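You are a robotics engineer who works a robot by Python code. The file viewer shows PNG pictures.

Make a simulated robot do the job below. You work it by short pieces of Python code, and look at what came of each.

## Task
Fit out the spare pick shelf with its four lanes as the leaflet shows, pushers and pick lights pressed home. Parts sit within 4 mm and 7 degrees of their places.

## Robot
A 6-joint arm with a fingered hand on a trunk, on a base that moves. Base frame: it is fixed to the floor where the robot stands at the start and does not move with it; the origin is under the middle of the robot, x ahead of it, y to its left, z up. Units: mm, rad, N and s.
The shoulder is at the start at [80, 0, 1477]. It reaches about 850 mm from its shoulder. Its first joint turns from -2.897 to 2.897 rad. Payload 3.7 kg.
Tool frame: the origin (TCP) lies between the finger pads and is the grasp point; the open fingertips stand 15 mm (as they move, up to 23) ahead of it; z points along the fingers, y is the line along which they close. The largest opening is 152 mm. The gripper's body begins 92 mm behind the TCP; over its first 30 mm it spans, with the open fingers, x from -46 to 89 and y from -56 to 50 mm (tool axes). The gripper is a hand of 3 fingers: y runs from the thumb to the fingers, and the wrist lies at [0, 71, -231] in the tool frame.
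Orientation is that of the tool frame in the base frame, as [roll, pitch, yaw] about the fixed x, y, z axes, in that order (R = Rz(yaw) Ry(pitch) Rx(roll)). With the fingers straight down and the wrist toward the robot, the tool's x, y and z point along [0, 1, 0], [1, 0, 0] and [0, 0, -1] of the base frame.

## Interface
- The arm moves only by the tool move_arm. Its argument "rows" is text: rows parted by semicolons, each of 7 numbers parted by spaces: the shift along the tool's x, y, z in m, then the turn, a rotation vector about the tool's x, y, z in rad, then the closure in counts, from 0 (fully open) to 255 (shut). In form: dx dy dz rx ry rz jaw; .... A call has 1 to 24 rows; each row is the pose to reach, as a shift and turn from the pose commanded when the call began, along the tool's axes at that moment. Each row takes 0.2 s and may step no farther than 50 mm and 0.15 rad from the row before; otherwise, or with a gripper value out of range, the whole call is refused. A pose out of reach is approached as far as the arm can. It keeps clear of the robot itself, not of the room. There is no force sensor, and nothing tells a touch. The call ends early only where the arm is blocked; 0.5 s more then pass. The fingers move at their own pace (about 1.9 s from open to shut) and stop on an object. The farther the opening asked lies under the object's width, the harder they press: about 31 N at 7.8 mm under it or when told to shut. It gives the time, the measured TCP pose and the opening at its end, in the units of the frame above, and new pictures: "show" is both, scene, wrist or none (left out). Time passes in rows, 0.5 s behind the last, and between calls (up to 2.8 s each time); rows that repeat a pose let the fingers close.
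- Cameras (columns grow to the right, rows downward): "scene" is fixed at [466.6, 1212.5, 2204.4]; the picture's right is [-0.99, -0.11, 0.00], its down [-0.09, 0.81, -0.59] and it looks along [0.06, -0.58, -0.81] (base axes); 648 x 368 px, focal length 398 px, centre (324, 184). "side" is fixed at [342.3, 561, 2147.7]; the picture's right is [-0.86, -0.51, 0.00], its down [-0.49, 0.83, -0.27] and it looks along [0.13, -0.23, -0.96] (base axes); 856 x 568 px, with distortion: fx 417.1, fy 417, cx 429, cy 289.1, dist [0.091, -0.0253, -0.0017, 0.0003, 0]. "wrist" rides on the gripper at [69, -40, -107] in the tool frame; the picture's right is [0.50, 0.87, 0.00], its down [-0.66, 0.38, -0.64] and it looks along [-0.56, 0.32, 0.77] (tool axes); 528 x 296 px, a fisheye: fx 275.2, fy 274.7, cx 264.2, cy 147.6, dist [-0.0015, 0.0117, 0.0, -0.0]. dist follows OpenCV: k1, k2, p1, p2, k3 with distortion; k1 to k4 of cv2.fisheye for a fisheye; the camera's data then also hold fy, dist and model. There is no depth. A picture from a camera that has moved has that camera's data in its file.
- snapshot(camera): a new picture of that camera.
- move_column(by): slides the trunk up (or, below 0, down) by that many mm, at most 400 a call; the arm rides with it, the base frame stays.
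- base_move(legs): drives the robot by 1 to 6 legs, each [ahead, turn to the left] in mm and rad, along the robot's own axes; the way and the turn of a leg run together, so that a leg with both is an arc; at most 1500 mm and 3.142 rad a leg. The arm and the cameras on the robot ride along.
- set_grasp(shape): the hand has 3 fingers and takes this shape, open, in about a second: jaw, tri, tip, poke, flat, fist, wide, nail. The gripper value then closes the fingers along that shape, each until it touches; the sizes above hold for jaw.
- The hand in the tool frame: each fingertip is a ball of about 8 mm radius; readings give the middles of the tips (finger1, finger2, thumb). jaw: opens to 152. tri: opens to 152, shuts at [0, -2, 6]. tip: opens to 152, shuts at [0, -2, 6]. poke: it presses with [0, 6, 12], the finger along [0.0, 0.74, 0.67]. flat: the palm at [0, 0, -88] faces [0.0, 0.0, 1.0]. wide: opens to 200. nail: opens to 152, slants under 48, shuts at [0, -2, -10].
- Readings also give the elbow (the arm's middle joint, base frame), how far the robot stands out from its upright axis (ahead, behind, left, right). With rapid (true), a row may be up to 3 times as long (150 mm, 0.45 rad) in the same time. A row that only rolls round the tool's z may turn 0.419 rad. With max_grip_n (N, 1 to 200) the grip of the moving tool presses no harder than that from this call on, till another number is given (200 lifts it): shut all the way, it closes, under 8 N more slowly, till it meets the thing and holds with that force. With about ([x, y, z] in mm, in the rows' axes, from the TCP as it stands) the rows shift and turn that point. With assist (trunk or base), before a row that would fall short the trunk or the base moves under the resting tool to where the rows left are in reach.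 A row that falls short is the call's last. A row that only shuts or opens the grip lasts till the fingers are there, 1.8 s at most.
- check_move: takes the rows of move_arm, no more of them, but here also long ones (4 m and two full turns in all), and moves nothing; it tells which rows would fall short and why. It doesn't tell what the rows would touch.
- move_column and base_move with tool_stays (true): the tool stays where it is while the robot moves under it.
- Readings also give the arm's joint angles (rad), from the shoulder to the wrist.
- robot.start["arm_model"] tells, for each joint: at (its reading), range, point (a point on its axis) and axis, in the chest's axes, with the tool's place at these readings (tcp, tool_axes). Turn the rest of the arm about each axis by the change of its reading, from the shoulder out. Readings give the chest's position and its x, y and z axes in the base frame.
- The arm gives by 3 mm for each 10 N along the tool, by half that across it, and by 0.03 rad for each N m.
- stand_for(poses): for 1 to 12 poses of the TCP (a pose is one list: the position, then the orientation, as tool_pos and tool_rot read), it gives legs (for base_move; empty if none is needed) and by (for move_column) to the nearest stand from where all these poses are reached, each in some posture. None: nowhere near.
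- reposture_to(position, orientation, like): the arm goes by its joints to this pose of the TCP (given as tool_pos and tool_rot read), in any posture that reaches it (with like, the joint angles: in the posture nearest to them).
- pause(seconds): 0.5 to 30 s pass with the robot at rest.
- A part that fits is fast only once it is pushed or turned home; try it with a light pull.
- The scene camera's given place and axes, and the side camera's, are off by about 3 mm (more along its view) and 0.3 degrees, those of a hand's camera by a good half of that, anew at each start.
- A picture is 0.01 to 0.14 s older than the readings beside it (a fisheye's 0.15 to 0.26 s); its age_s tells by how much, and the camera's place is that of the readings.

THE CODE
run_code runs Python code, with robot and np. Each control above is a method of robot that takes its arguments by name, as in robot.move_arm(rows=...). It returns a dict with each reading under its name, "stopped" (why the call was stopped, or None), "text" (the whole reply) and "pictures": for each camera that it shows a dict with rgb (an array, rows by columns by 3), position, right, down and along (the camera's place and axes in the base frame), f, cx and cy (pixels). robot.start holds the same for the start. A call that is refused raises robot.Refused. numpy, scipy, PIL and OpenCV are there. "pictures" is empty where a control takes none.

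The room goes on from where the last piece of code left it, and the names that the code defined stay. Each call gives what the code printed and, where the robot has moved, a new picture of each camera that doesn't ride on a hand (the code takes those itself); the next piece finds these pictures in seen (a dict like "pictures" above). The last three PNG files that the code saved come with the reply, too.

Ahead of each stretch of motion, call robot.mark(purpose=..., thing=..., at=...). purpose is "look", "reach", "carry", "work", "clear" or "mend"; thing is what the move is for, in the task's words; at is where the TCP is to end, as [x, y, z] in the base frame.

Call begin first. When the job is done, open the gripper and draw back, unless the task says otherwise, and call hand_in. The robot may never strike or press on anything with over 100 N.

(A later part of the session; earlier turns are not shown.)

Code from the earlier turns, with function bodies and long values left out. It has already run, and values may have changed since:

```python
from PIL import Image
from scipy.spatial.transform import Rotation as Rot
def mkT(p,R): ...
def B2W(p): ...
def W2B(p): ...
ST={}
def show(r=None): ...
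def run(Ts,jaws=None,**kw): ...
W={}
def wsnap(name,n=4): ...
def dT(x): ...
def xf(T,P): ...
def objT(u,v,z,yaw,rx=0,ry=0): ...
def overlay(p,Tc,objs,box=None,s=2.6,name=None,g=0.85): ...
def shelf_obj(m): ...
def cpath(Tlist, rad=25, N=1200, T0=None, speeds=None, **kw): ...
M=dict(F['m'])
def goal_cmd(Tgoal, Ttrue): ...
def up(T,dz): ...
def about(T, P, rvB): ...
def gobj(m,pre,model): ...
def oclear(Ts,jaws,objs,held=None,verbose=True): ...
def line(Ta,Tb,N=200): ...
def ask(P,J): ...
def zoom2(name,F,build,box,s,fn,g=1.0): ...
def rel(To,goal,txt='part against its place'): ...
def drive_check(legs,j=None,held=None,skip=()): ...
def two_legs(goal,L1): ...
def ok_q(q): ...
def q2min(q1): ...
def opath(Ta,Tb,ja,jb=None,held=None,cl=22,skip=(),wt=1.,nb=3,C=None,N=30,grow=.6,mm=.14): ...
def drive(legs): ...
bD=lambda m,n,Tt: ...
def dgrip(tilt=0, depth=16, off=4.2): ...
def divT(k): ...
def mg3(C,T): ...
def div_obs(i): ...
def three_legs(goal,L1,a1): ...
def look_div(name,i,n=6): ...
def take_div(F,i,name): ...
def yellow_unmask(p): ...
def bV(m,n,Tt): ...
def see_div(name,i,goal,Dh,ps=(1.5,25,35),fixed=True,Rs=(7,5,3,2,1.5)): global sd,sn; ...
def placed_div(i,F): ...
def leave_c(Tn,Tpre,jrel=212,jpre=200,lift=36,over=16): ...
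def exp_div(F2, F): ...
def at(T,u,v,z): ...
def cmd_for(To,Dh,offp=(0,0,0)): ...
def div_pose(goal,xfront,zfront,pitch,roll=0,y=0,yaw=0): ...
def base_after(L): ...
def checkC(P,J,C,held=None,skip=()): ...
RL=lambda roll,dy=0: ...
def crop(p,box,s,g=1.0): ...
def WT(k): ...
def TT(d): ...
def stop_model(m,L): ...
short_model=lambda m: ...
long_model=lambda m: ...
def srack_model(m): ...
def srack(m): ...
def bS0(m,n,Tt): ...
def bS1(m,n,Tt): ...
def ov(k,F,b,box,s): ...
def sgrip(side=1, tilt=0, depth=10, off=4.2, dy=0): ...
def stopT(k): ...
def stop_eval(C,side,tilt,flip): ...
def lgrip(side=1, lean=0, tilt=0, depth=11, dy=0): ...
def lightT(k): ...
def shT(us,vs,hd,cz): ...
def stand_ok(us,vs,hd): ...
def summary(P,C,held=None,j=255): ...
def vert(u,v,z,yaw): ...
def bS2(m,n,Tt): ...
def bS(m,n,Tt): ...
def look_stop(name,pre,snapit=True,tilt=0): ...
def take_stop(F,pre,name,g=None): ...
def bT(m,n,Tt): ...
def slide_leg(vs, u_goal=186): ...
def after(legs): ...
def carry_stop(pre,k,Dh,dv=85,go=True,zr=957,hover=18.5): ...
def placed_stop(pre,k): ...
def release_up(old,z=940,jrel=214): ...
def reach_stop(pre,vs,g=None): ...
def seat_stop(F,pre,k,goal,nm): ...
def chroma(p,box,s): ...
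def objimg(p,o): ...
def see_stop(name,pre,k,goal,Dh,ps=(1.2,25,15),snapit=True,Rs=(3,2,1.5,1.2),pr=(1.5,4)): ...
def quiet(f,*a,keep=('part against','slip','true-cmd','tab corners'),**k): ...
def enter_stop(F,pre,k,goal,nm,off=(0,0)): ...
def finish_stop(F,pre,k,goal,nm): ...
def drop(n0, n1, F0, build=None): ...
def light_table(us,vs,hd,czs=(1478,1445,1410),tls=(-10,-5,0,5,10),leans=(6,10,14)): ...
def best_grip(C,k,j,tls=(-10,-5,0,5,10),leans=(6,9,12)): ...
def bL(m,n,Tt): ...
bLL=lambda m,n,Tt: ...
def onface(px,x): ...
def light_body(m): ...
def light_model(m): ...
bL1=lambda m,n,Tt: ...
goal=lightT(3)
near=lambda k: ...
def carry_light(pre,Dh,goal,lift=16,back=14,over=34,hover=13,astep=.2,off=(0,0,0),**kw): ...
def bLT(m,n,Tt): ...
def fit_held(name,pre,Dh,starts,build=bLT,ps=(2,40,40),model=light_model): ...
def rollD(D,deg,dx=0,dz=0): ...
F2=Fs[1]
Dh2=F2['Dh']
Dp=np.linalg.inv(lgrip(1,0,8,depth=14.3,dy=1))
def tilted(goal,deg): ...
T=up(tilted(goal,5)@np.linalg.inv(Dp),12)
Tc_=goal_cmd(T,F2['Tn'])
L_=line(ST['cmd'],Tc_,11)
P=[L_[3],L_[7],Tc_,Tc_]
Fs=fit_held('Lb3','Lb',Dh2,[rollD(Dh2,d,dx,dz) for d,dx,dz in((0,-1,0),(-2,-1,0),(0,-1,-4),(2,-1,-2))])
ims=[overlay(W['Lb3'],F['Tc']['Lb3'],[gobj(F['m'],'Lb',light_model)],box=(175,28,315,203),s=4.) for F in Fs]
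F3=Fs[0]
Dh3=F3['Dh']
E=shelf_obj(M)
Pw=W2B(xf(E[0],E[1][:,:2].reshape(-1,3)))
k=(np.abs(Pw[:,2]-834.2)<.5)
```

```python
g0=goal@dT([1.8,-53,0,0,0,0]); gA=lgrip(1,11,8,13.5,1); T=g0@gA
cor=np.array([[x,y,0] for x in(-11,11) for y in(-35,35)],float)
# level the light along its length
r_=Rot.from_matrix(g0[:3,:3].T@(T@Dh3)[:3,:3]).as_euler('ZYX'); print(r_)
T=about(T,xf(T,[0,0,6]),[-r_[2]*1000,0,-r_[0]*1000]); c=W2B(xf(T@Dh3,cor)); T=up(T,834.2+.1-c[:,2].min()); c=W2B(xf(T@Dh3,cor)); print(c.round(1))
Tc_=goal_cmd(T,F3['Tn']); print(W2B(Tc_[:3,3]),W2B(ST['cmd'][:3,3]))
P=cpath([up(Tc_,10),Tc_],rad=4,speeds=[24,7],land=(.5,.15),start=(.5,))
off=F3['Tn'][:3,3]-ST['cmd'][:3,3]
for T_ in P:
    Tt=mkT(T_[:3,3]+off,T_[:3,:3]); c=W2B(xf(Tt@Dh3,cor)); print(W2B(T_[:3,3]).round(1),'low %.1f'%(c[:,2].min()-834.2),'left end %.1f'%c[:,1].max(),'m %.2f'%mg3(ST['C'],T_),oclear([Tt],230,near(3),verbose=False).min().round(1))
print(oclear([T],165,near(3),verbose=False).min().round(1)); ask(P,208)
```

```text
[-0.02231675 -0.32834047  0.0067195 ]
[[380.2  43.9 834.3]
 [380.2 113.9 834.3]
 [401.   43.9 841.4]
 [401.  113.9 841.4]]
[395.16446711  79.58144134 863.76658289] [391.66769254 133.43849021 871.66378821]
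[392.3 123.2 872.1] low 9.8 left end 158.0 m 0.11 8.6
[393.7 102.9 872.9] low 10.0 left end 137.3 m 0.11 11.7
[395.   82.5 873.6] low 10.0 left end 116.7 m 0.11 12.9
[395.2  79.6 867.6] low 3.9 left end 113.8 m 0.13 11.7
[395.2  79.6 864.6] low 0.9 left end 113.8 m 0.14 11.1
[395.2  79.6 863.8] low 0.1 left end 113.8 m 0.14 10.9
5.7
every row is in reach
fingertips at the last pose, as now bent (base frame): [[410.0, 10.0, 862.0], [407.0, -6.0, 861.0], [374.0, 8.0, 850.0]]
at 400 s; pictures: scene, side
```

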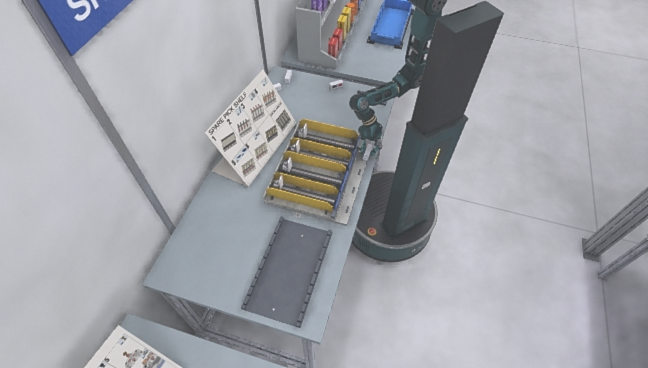

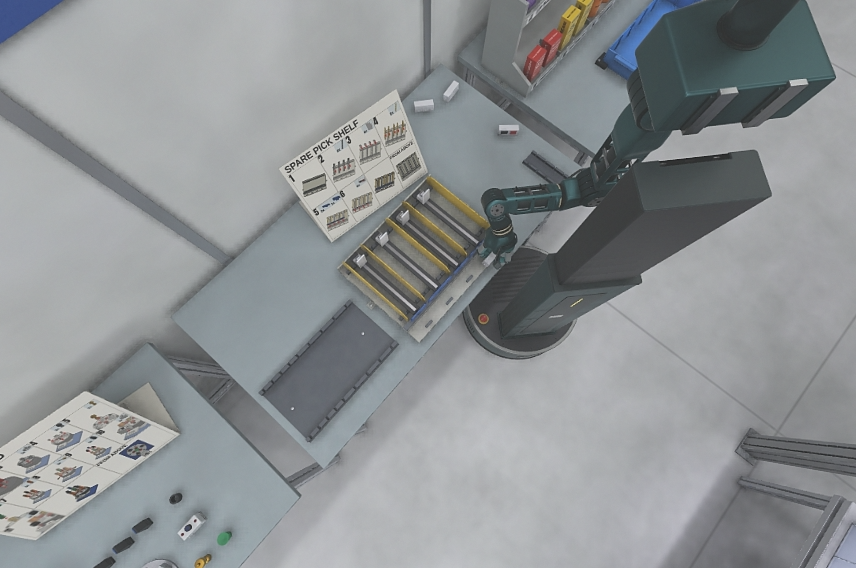

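```python
Tc_[:3,3]+=B2W([0,-1,-.2])
P=cpath([up(Tc_,10),Tc_],rad=3,speeds=[22,7],land=(.5,.15),start=(.5,))
robot.mark(purpose='mend',thing='pick light',at=Tc_[:3,3].round().tolist())
run(P,215); show()
wsnap('Lb4',6); Image.fromarray(crop(W['Lb4'],(0,0,528,296),2.4,.85)).save('c.png')
Fs=fit_held('Lb4','Lb',Dh2,[Dh2,Dh3])
for F in Fs: rel(F['To'],g0); rel(F['Dh'],Dh2,'   slip'); print(W2B(xf(F['To'],cor)).round(1))
F=Fs[0]; overlay(W['Lb4'],F['Tc']['Lb4'],bLT(F['m'],'Lb4',0),name='a.png',g=.85)
```

```text
t 401.6 at [396.5  77.7 862.8] meas-cmd [ 1.3 -0.9 -0.8] [0. 4. 2.] open 26.5 chest 1478.4
t 401.6 stopped None tcpB [396.5  77.7 862.8] rot [2.958, -0.127, 1.431] open 26.5 q [-1.478, -0.276, 0.0, 1.827, 0.426, -1.871, 0.714]
  tips [[6.0, 3.0, 3.4], [-6.9, 4.6, 2.1], [0.0, -30.1, 5.3]] base [217.5 -34. ] -42.5 chest z 1478.4
Lbu=392.67(0.16) Lbv=78.55(0.19) Lbz=840.47(0.33) Lby=-3.17(2.21) Lbry=-330.63(4.37) Lbrx=2.46(6.01)
   Lb4 n 3001 med 0.33 corr [ 1.3  0.9 -0.9 -1.2  6.5  0.6]
Lbu=391.12(0.16) Lbv=78.78(0.15) Lbz=840.78(0.28) Lby=30.44(2.10) Lbry=-296.07(4.52) Lbrx=-3.36(4.67)
   Lb4 n 3082 med 0.33 corr [ 1.3  0.9 -0.8 -1.2  6.6  0.6]
part against its place mm [ 1.09 -0.19  6.27] mrad [   2.3 -330.6   -0.6]
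   slip mm [ 0.25  0.11 -0.54] mrad [ 12.    0.5 -19.7]
[[382.2  43.6 836.8]
 [382.3 113.6 837. ]
 [403.   43.5 844. ]
 [403.2 113.5 844.1]]
part against its place mm [-0.45  0.05  6.58] mrad [   1.5 -296.1   31.9]
   slip mm [-1.1   0.35  0.28] mrad [16.8 34.9 12.5]
[[381.6  43.5 837.7]
 [379.6 113.4 837.5]
 [402.7  44.1 844.1]
 [400.6 114.1 843.9]]
at 402 s; pictures: scene, side, c.png, a.png
```

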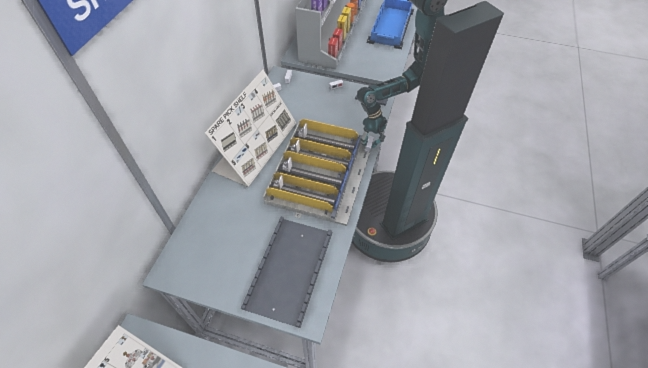

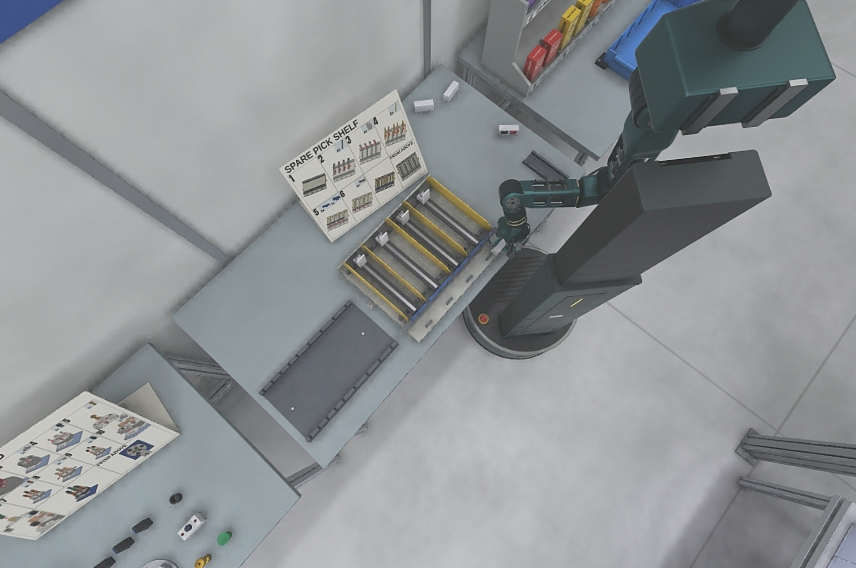

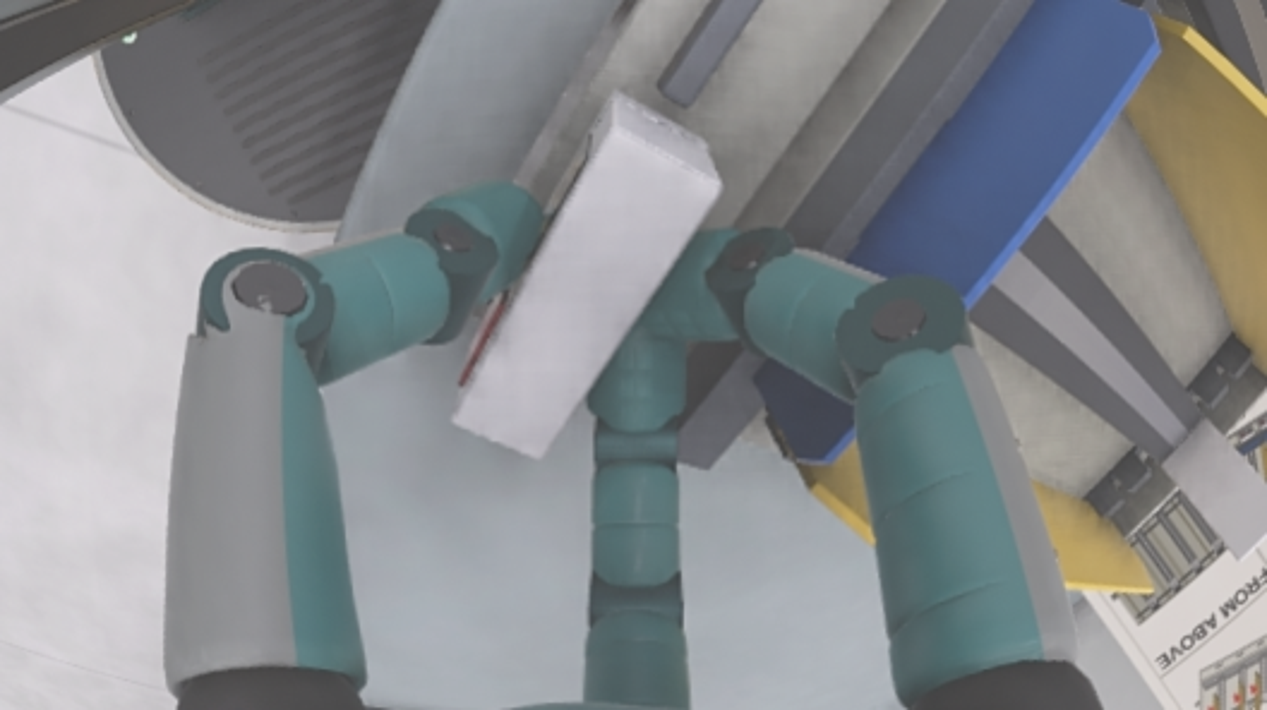

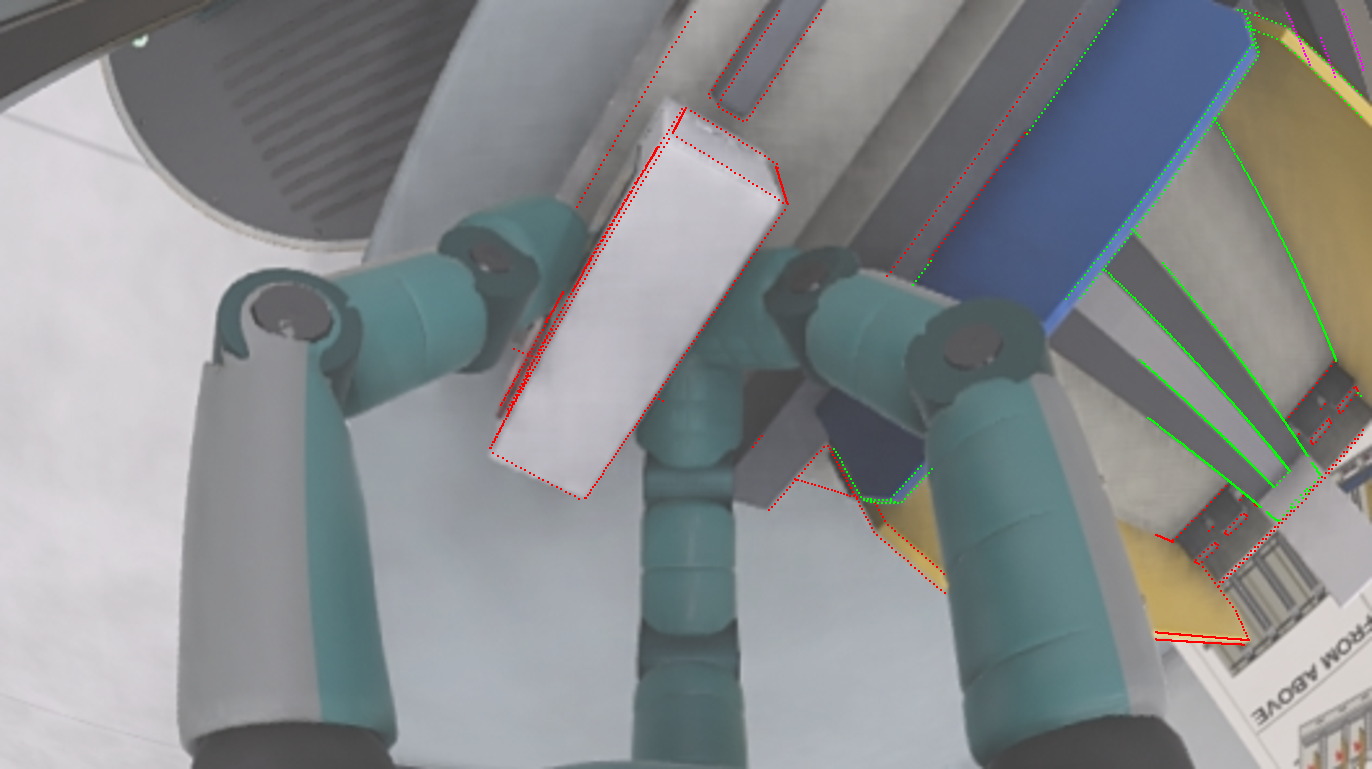

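```python
Tn=up(ST['cmd'],-2.4); run([Tn,Tn,Tn],[215,215,164]); show()
wsnap('Lb5',6); Image.fromarray(crop(W['Lb5'],(0,0,528,296),2.4,.85)).save('c.png')
Dg=np.linalg.inv(up(Fs[0]['Tn'],-2.4))@g0
Fs=fit_held('Lb5','Lb',Dg,[Dg,Dg@dT([1.5,0,0,0,0,0]),Dg@dT([-1.5,0,0,0,0,0])])
for F in Fs: rel(F['To'],g0)
F=Fs[0]; overlay(W['Lb5'],F['Tc']['Lb5'],bLT(F['m'],'Lb5',0),name='a.png',g=.85)
```

```text
t 403.4 at [393.9  77.7 860. ] meas-cmd [-1.2 -0.9 -1.2] [-2.  4.  0.] open 56.9 chest 1478.8
t 403.4 stopped None tcpB [393.9  77.7 860. ] rot [2.958, -0.125, 1.429] open 56.9 q [-1.482, -0.276, 0.0, 1.819, 0.426, -1.861, 0.716]
  tips [[29.8, 16.8, 6.1], [-30.3, 18.3, 6.0], [0.2, -36.6, 6.3]] base [217.5 -34. ] -42.5 chest z 1478.8
Lbu=388.53(0.19) Lbv=77.29(0.18) Lbz=832.72(0.28) Lby=-3.73(3.50) Lbry=-6.39(6.07) Lbrx=-31.52(5.52)
   Lb5 n 2769 med 0.37 corr [-0.6  1.3  1.9 -2.5 -0.4 -0.9]
Lbu=390.18(0.18) Lbv=76.86(0.18) Lbz=832.76(0.29) Lby=20.05(3.69) Lbry=-22.89(5.94) Lbrx=-40.56(5.16)
   Lb5 n 2596 med 0.36 corr [-0.6  1.3  1.9 -2.5 -0.5 -0.9]
Lbu=387.33(0.15) Lbv=77.76(0.17) Lbz=833.69(0.24) Lby=48.54(2.53) Lbry=-3.18(4.83) Lbrx=-4.65(5.33)
   Lb5 n 2900 med 0.34 corr [-0.6  1.3  1.9 -2.5 -0.5 -0.9]
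part against its place mm [-3.04 -1.45 -1.48] mrad [-31.5  -6.4  -1.6]
part against its place mm [-1.39 -1.88 -1.44] mrad [-40.3 -23.3  21.8]
part against its place mm [-4.24 -0.99 -0.51] mrad [-4.6 -3.3 50.7]
at 403 s; pictures: scene, side, c.png, a.png
```

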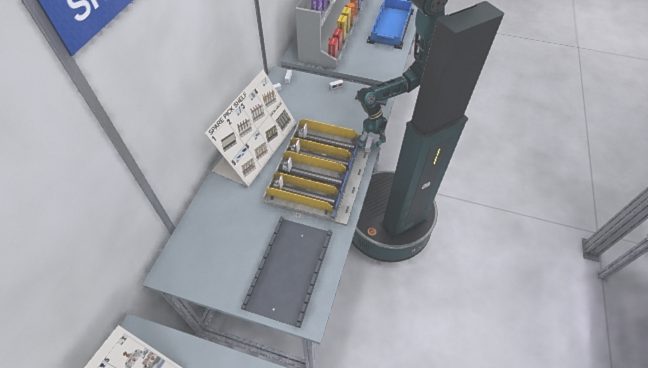

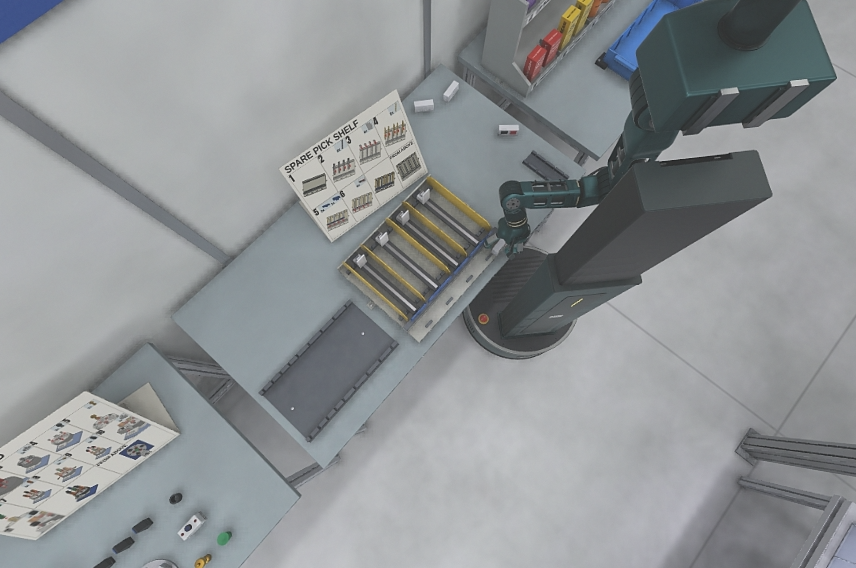

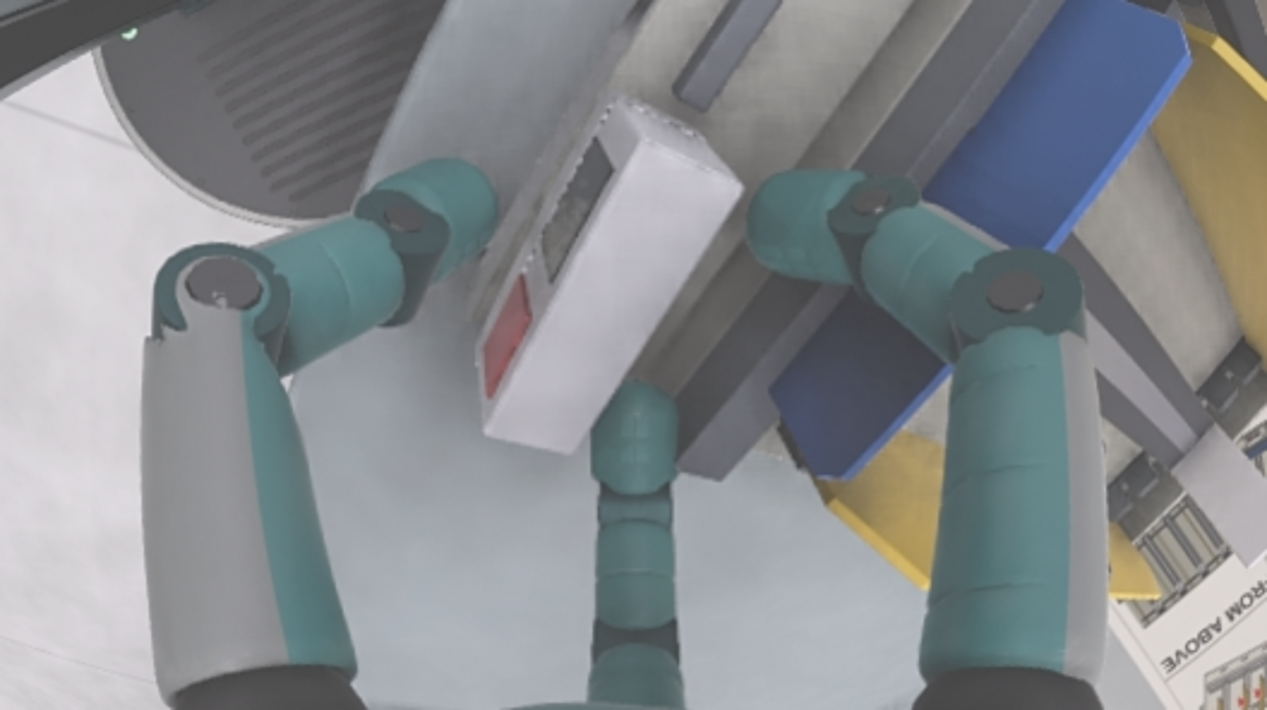

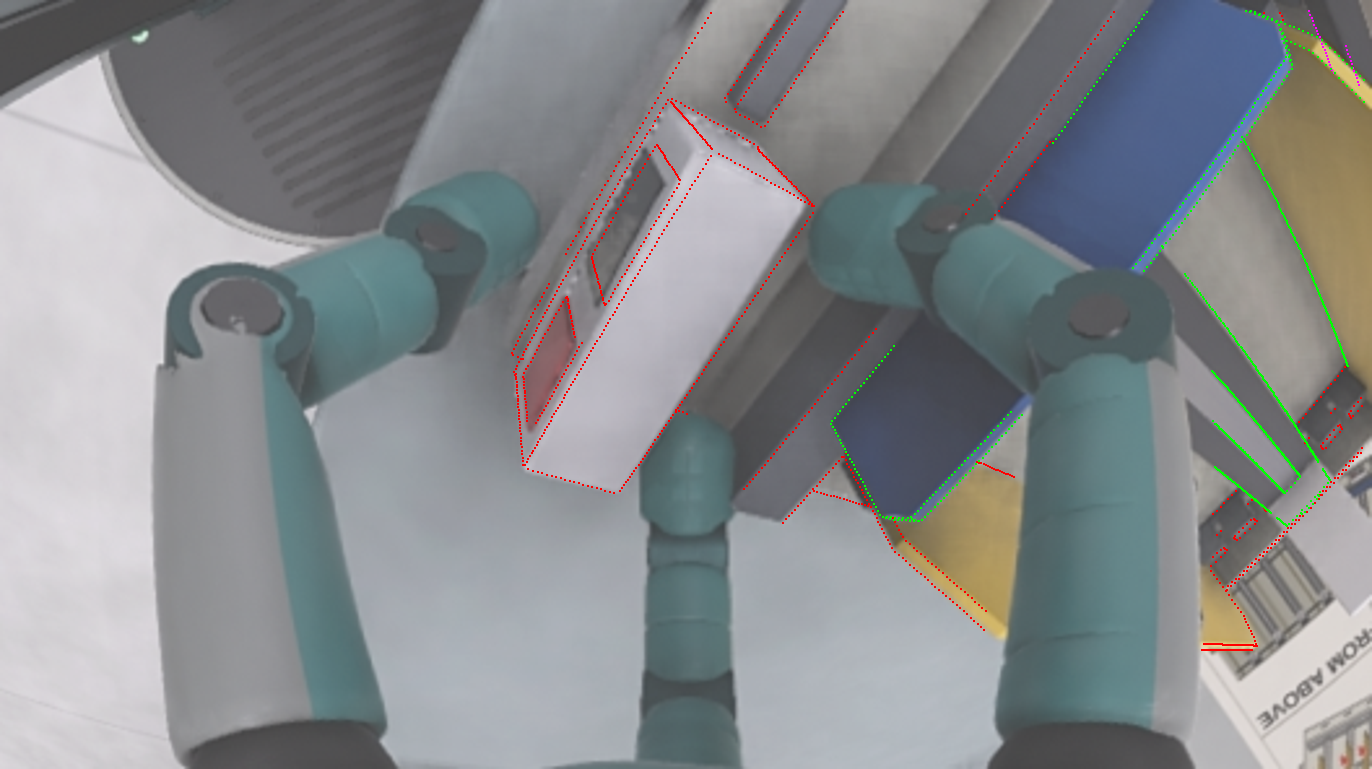

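```python
F=Fs[2]; To=F['To']; u_,v_,_=W2B(To[:3,3]); To=objT(u_,v_,834.2,F['m']['Lby'],0,0)
gA=lgrip(1,10,8,13.5,1)@dT([0,0,0,0,0,0]); G=To@gA; rel(F['Tn'],G,'hand against the grip')
G=about(G,xf(G,[0,0,6]),[0,0,-24])   # the lean and tilt together turn the fingers' line by this much
Tg=goal_cmd(G,F['Tn']); print(W2B(Tg[:3,3]-ST['cmd'][:3,3]),oclear([G],170,near(3),verbose=False).min())
robot.mark(purpose='mend',thing='pick light',at=G[:3,3].round().tolist())
run([Tg,Tg,Tg],[172,180,207],max_grip_n=25); show()
wsnap('Lb6',6); Image.fromarray(crop(W['Lb6'],(0,0,528,296),2.4,.85)).save('c.png')
Dg=np.linalg.inv(G)@To
Fs=fit_held('Lb6','Lb',Dg,[Dg,Dg@dT([1.,0,0,0,0,0]),Dg@dT([-1.,0,0,0,0,0])])
for F in Fs: rel(F['To'],To); print(xf(np.linalg.inv(F['Dh']),np.array(ST['r']['fingertips'])).round(1).tolist())
F=Fs[0]; zoom2('Lb6',F,bLT,(180,25,340,205),4,'a.png')
```

```text
hand against the grip mm [-0.74  3.46  0.16] mrad [-14.  -19.3  21.3]
[-3.500929    0.56438294 -0.34658394] 9.462185055756091
t 405.5 at [393.2  78.6 859.3] meas-cmd [ 1.6 -0.6 -1.5] [-2. -4. -3.] open 31.0 chest 1478.4
t 405.5 stopped None tcpB [393.2  78.6 859.3] rot [2.961, -0.14, 1.427] open 31.0 q [-1.475, -0.284, 0.0, 1.824, 0.438, -1.854, 0.703]
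  tips [[12.2, 7.5, 2.1], [-12.1, 7.0, 1.9], [0.6, -25.1, 5.0]] base [217.5 -34. ] -42.5 chest z 1478.4
Lbu=389.64(0.19) Lbv=77.37(0.16) Lbz=836.17(0.31) Lby=15.66(3.11) Lbry=-60.87(11.83) Lbrx=-21.14(4.37)
   Lb6 n 2640 med 0.35 corr [-0.2  0.4  0.9 -2.1  0.9 -0.1]
Lbu=390.73(0.18) Lbv=77.41(0.16) Lbz=836.38(0.30) Lby=26.15(3.05) Lbry=-146.13(10.91) Lbrx=-22.62(4.46)
   Lb6 n 2641 med 0.35 corr [-0.2  0.4  0.9 -2.1  0.9 -0.1]
Lbu=388.66(0.19) Lbv=77.21(0.17) Lbz=835.88(0.31) Lby=25.95(3.35) Lbry=-118.65(8.84) Lbrx=-24.49(4.85)
   Lb6 n 2659 med 0.36 corr [-0.2  0.4  0.9 -2.1  0.9 -0.1]
part against its place mm [ 2.29 -0.5   1.97] mrad [-22.1 -60.5 -33.5]
[[13.0, 12.8, 23.4], [13.0, -11.3, 19.6], [-18.7, 1.7, 14.8]]
part against its place mm [ 3.38 -0.52  2.18] mrad [ -24.2 -145.9  -24. ]
[[14.0, 12.6, 22.1], [13.5, -11.4, 18.3], [-18.5, 1.8, 16.3]]
part against its place mm [ 1.3  -0.62  1.68] mrad [ -25.8 -118.4  -24. ]
[[15.5, 12.7, 22.8], [15.1, -11.3, 18.9], [-16.8, 2.0, 16.0]]
at 405 s; pictures: scene, side, c.png, a.png
```

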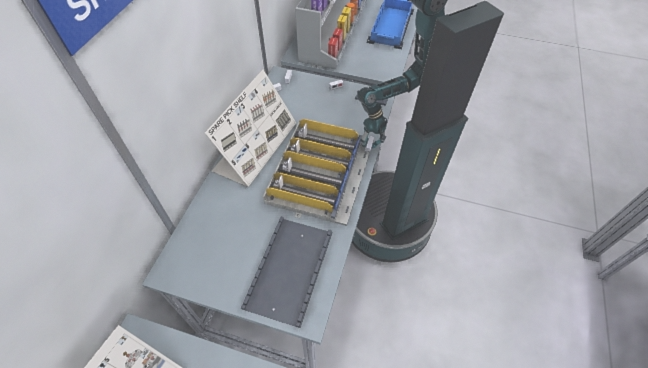

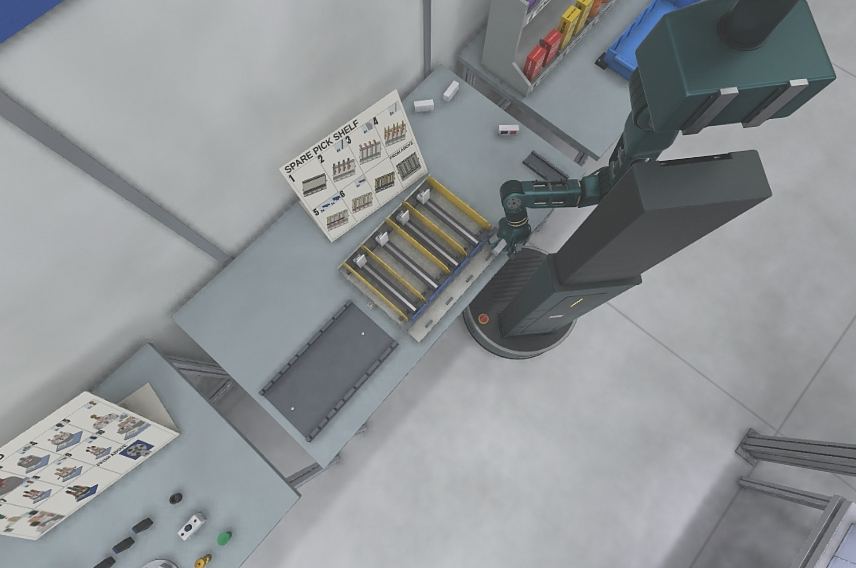

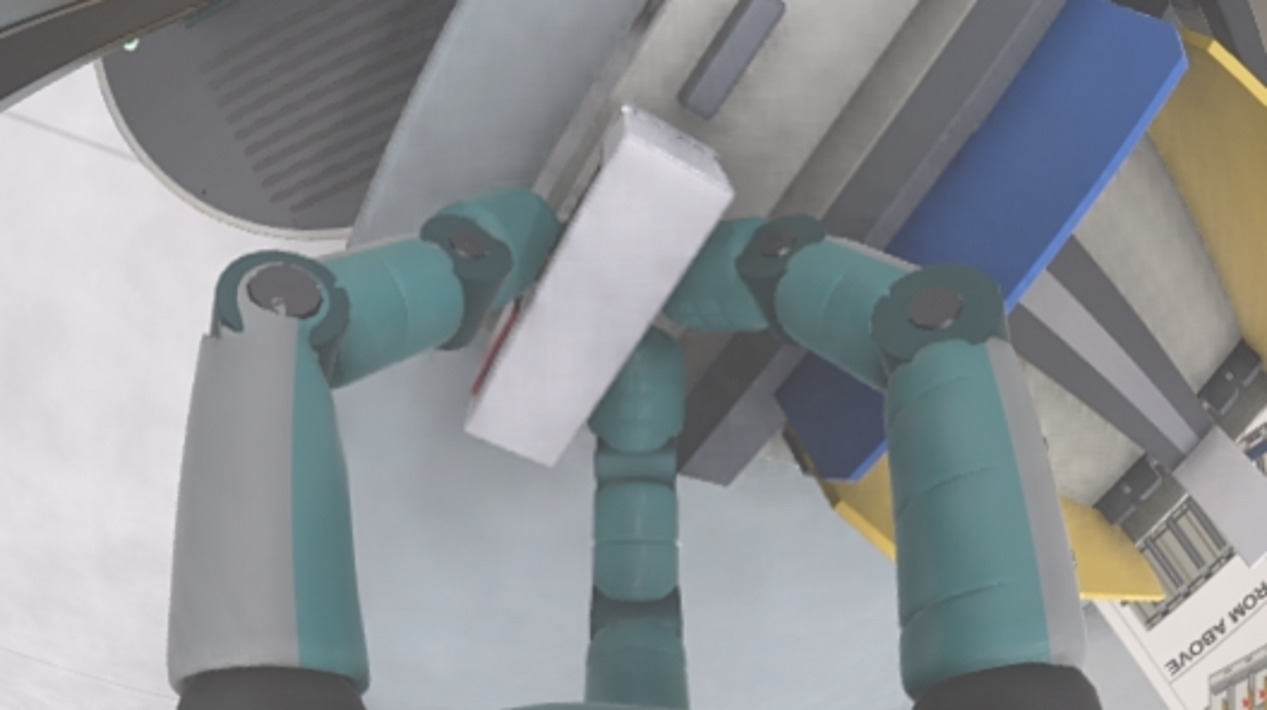

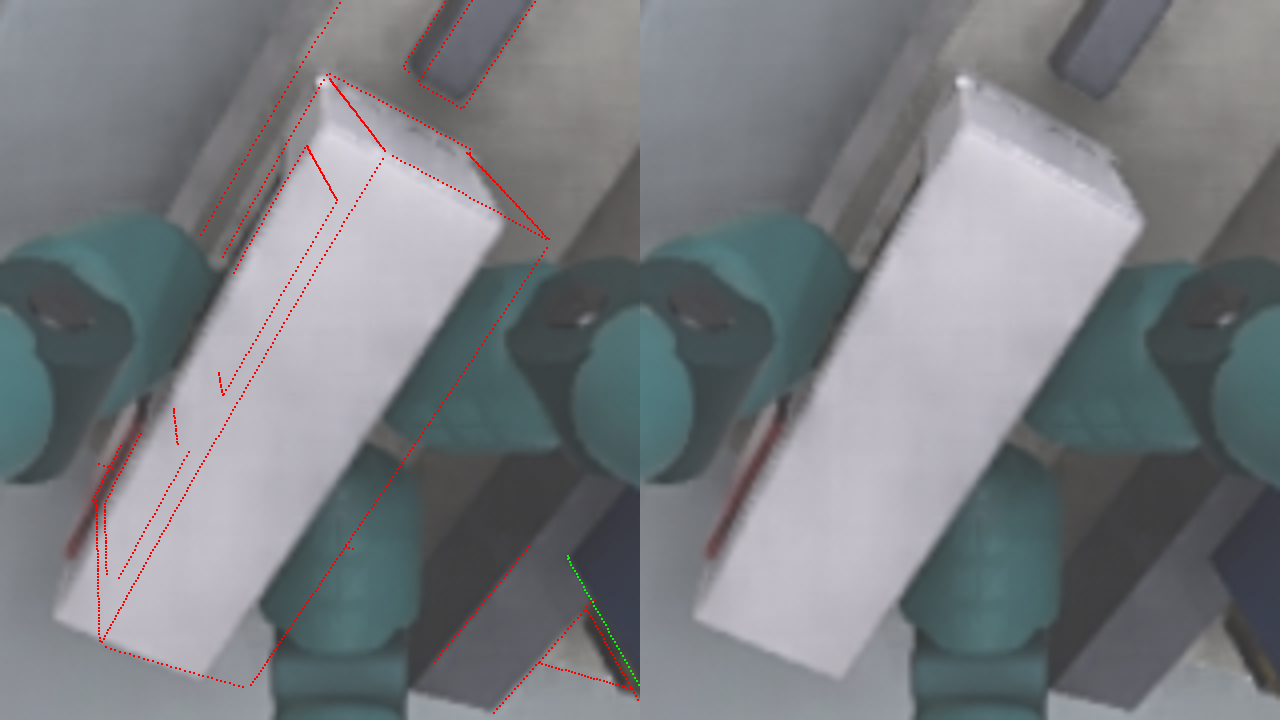

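```python
Fs=fit_held('Lb6','Lb',Dg,[rollD(Dg,d,dx,2.5) for d,dx in((12,-3),(15,-3),(14,-4))])
for F in Fs: rel(F['To'],To); print(W2B(xf(F['To'],cor)).round(1).tolist()); print(xf(np.linalg.inv(F['Dh']),np.array(ST['r']['fingertips'])).round(1).tolist())
F=Fs[0]; zoom2('Lb6',F,bLT,(180,25,340,205),4,'a.png'); rel(F['Tn'],G,'hand against the grip')
print(W['Lb6']['r'].keys())
```

```text
Lbu=390.79(0.15) Lbv=77.30(0.17) Lbz=836.33(0.28) Lby=33.05(2.15) Lbry=-292.02(4.82) Lbrx=-23.69(4.76)
   Lb6 n 2937 med 0.38 corr [-0.2  0.4  0.9 -2.1  0.8 -0.1]
Lbu=391.27(0.16) Lbv=77.33(0.17) Lbz=836.45(0.28) Lby=47.47(2.47) Lbry=-294.46(4.77) Lbrx=-28.26(4.73)
   Lb6 n 2993 med 0.38 corr [-0.2  0.4  0.9 -2.1  0.8 -0.1]
Lbu=390.84(0.15) Lbv=77.40(0.16) Lbz=836.57(0.28) Lby=34.54(2.04) Lbry=-309.47(4.63) Lbrx=-22.95(4.79)
   Lb6 n 3036 med 0.37 corr [-0.2  0.4  0.9 -2.1  0.9 -0.1]
part against its place mm [ 3.43 -0.62  2.13] mrad [ -25.8 -291.8  -18.8]
[[381.2, 42.0, 834.0], [379.3, 111.9, 832.4], [402.2, 42.7, 840.3], [400.4, 112.6, 838.7]]
[[17.0, 12.7, 19.9], [15.9, -11.3, 16.3], [-16.0, 2.0, 18.9]]
part against its place mm [ 3.92 -0.62  2.25] mrad [ -28.2 -294.4   -5.2]
[[382.1, 41.9, 834.2], [379.4, 111.8, 832.3], [403.2, 42.9, 840.6], [400.4, 112.8, 838.7]]
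[[16.8, 12.4, 19.9], [15.3, -11.6, 16.3], [-16.4, 2.2, 18.9]]
part against its place mm [ 3.49 -0.53  2.37] mrad [ -24.9 -309.3  -17.4]
[[381.3, 42.1, 834.0], [379.4, 112.0, 832.5], [402.3, 42.8, 840.7], [400.4, 112.7, 839.2]]
[[17.3, 12.6, 19.4], [16.0, -11.4, 15.8], [-15.8, 2.0, 18.9]]
hand against the grip mm [ 0.07  1.34 -0.24] mrad [-6.2  1.3  2.6]
dict_keys(['stopped', 't', 'tool_pos', 'tool_rot', 'opening', 'shape', 'fingertips', 'joint angles', 'elbow', "joints allow a turn about the tool's z of", 'trunk travel left (down, up)', 'robot x, y, heading', 'stands out', 'chest position', 'chest axes'])
at 405 s; pictures: a.png
```

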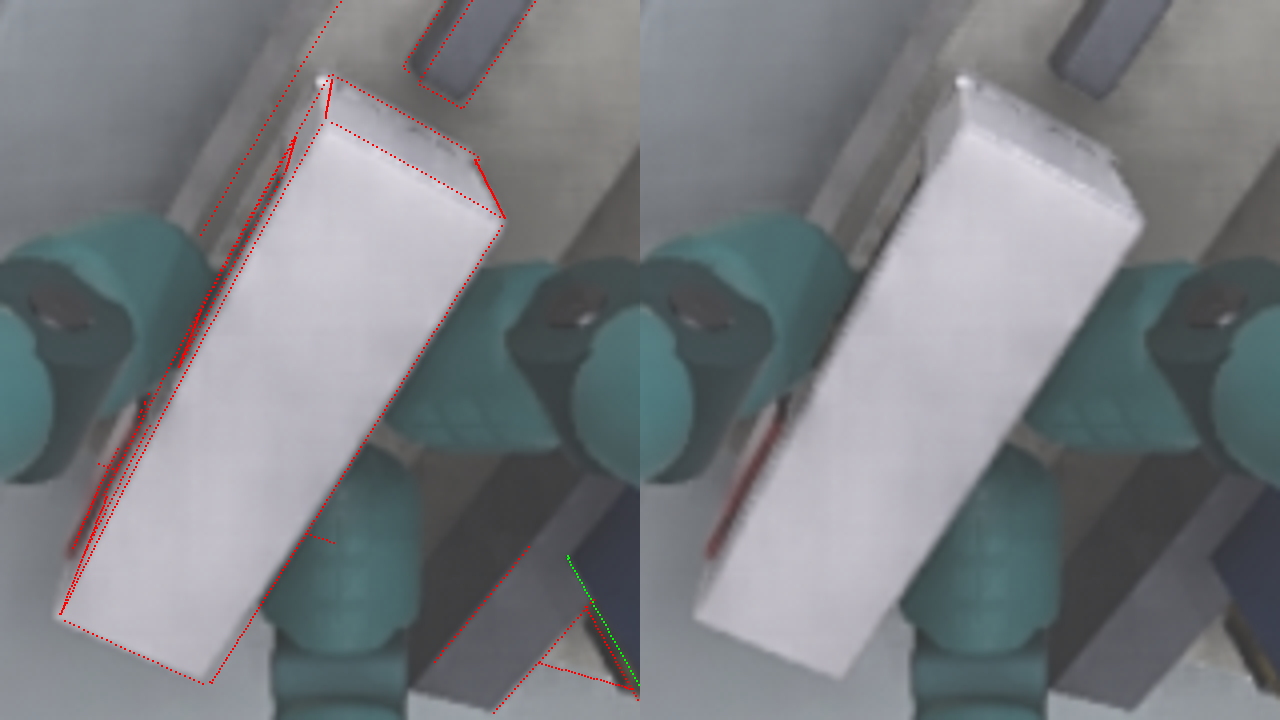

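```python
Tn=ST['cmd']; run([Tn],[176]); show()
wsnap('Lb7',6)
Dg=np.linalg.inv(Fs[0]['Tn'])@objT(389,77.5,834.2,35,0,0)
Fs=fit_held('Lb7','Lb',Dg,[Dg,Dg@dT([2,0,0,0,0,0]),Dg@dT([-2,0,0,0,0,20])])
for F in Fs: rel(F['To'],To)
ims=[overlay(W['Lb7'],F['Tc']['Lb7'],[gobj(F['m'],'Lb',light_model)],box=(185,28,325,203),s=3.3) for F in Fs]
Image.fromarray(np.hstack(ims)).save('a.png')
```

```text
t 406.9 at [393.3  78.6 859. ] meas-cmd [ 1.7 -0.6 -1.8] [-2. -4. -3.] open 48.0 chest 1478.4
t 406.9 stopped None tcpB [393.3  78.6 859. ] rot [2.961, -0.14, 1.427] open 48.0 q [-1.475, -0.284, 0.0, 1.822, 0.438, -1.852, 0.703]
  tips [[27.1, 15.9, 6.9], [-27.0, 15.5, 5.8], [-0.4, -32.8, 6.2]] base [217.5 -34. ] -42.5 chest z 1478.4
Lbu=387.67(0.21) Lbv=77.65(0.17) Lbz=833.15(0.26) Lby=18.74(3.49) Lbry=-7.98(6.48) Lbrx=-30.14(5.48)
   Lb7 n 2754 med 0.35 corr [-0.2  0.3  0.7 -2.2  1.  -0.1]
Lbu=388.34(0.24) Lbv=77.66(0.18) Lbz=833.36(0.28) Lby=59.08(3.79) Lbry=-5.77(7.79) Lbrx=-29.22(5.15)
   Lb7 n 2667 med 0.35 corr [-0.2  0.3  0.7 -2.2  1.  -0.1]
Lbu=386.43(0.16) Lbv=77.94(0.18) Lbz=833.76(0.25) Lby=68.09(2.59) Lbry=0.88(4.89) Lbrx=-6.40(5.52)
   Lb7 n 2903 med 0.30 corr [-0.2  0.3  0.7 -2.2  1.  -0.1]
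part against its place mm [ 0.34 -0.13 -1.05] mrad [-30.3  -7.5 -29.9]
part against its place mm [ 1.   -0.15 -0.84] mrad [-29.2  -5.9  10.5]
part against its place mm [-0.89  0.23 -0.44] mrad [-6.4  0.8 19.5]
at 407 s; pictures: scene, side, a.png
```

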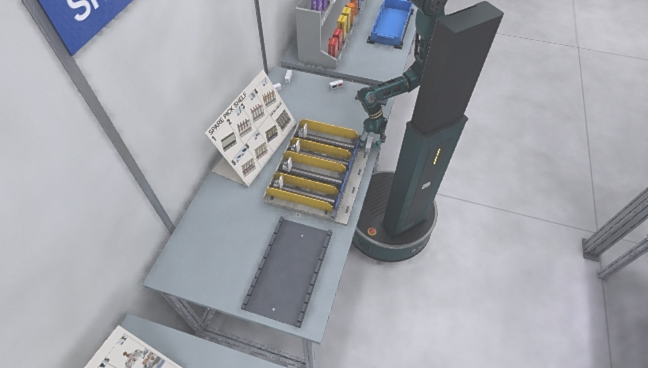

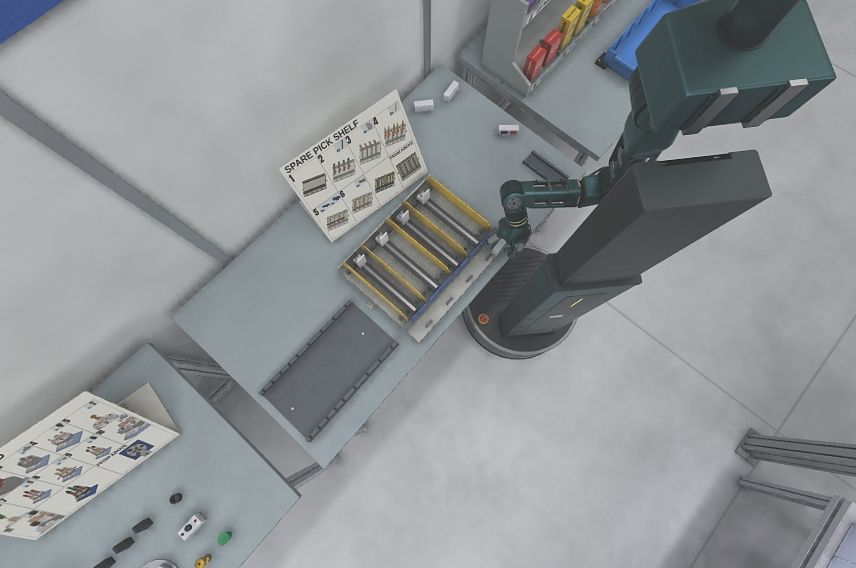

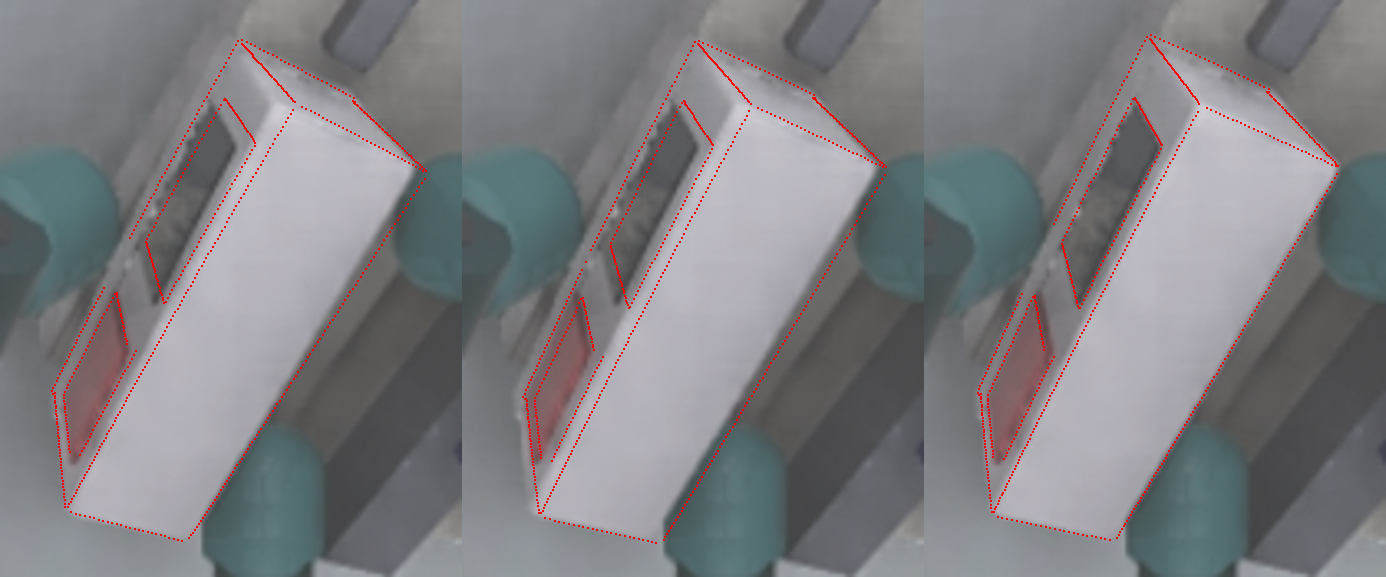

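```python
Tn=ST['cmd']; run([Tn],[210],max_grip_n=4); show()
wsnap('Lb8',6); Dg=Fs[2]['Dh']
Fs=fit_held('Lb8','Lb',Dg,[Dg,Dg@dT([1.3,0,0,0,0,-15]),rollD(Dg,5,0,1),rollD(Dg,10,-1,2)])
for F in Fs: rel(F['To'],To); print(xf(np.linalg.inv(F['Dh']),np.array(ST['r']['fingertips'])).round(1).tolist())
ims=[overlay(W['Lb8'],F['Tc']['Lb8'],[gobj(F['m'],'Lb',light_model)],box=(185,28,325,203),s=4) for F in Fs]
Image.fromarray(np.vstack([np.hstack(ims[:2]),np.hstack(ims[2:])])).save('a.png')
```

```text
t 408.1 at [393.4  78.5 859. ] meas-cmd [ 1.7 -0.6 -1.8] [-2. -4. -3.] open 33.3 chest 1478.4
t 408.1 stopped None tcpB [393.4  78.5 859. ] rot [2.961, -0.14, 1.427] open 33.3 q [-1.475, -0.284, 0.0, 1.822, 0.438, -1.852, 0.703]
  tips [[20.5, 11.4, 4.9], [-18.7, 11.0, 4.7], [0.2, -23.5, 6.0]] base [217.5 -34. ] -42.5 chest z 1478.4
Lbu=389.46(0.17) Lbv=78.14(0.16) Lbz=834.52(0.24) Lby=31.00(2.60) Lbry=-60.20(5.17) Lbrx=-0.82(5.29)
   Lb8 n 2877 med 0.35 corr [-0.1  0.3  0.7 -2.2  0.4  0.5]
Lbu=389.48(0.17) Lbv=78.06(0.16) Lbz=834.44(0.24) Lby=27.69(2.78) Lbry=-59.36(5.18) Lbrx=-8.56(4.96)
   Lb8 n 2867 med 0.35 corr [-0.1  0.3  0.7 -2.2  0.5  0.5]
Lbu=389.52(0.17) Lbv=78.14(0.16) Lbz=834.53(0.24) Lby=30.84(2.62) Lbry=-63.14(5.20) Lbrx=-2.16(5.32)
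   Lb8 n 2879 med 0.35 corr [-0.1  0.3  0.7 -2.2  0.4  0.4]
Lbu=389.96(0.22) Lbv=78.57(0.23) Lbz=835.44(0.34) Lby=71.31(3.46) Lbry=-185.97(7.85) Lbrx=-12.37(6.14)
   Lb8 n 2665 med 0.40 corr [-0.1  0.3  0.7 -2.2  0.4  0.5]
part against its place mm [2.15 0.28 0.32] mrad [ -1.3 -60.2 -17.6]
[[17.6, 20.9, 23.5], [17.4, -18.0, 18.1], [-16.8, 1.3, 15.4]]
part against its place mm [2.16 0.2  0.24] mrad [ -9.2 -59.3 -21.1]
[[17.5, 20.8, 23.7], [17.5, -18.0, 18.1], [-16.8, 1.2, 15.4]]
part against its place mm [2.21 0.27 0.33] mrad [ -2.7 -63.1 -17.8]
[[17.6, 20.9, 23.4], [17.4, -18.0, 18.0], [-16.8, 1.3, 15.4]]
part against its place mm [2.67 0.69 1.24] mrad [ -10.2 -186.1   21.6]
[[20.5, 19.6, 20.3], [18.1, -19.2, 14.9], [-15.4, 1.4, 16.5]]
at 408 s; pictures: scene, side, a.png
```

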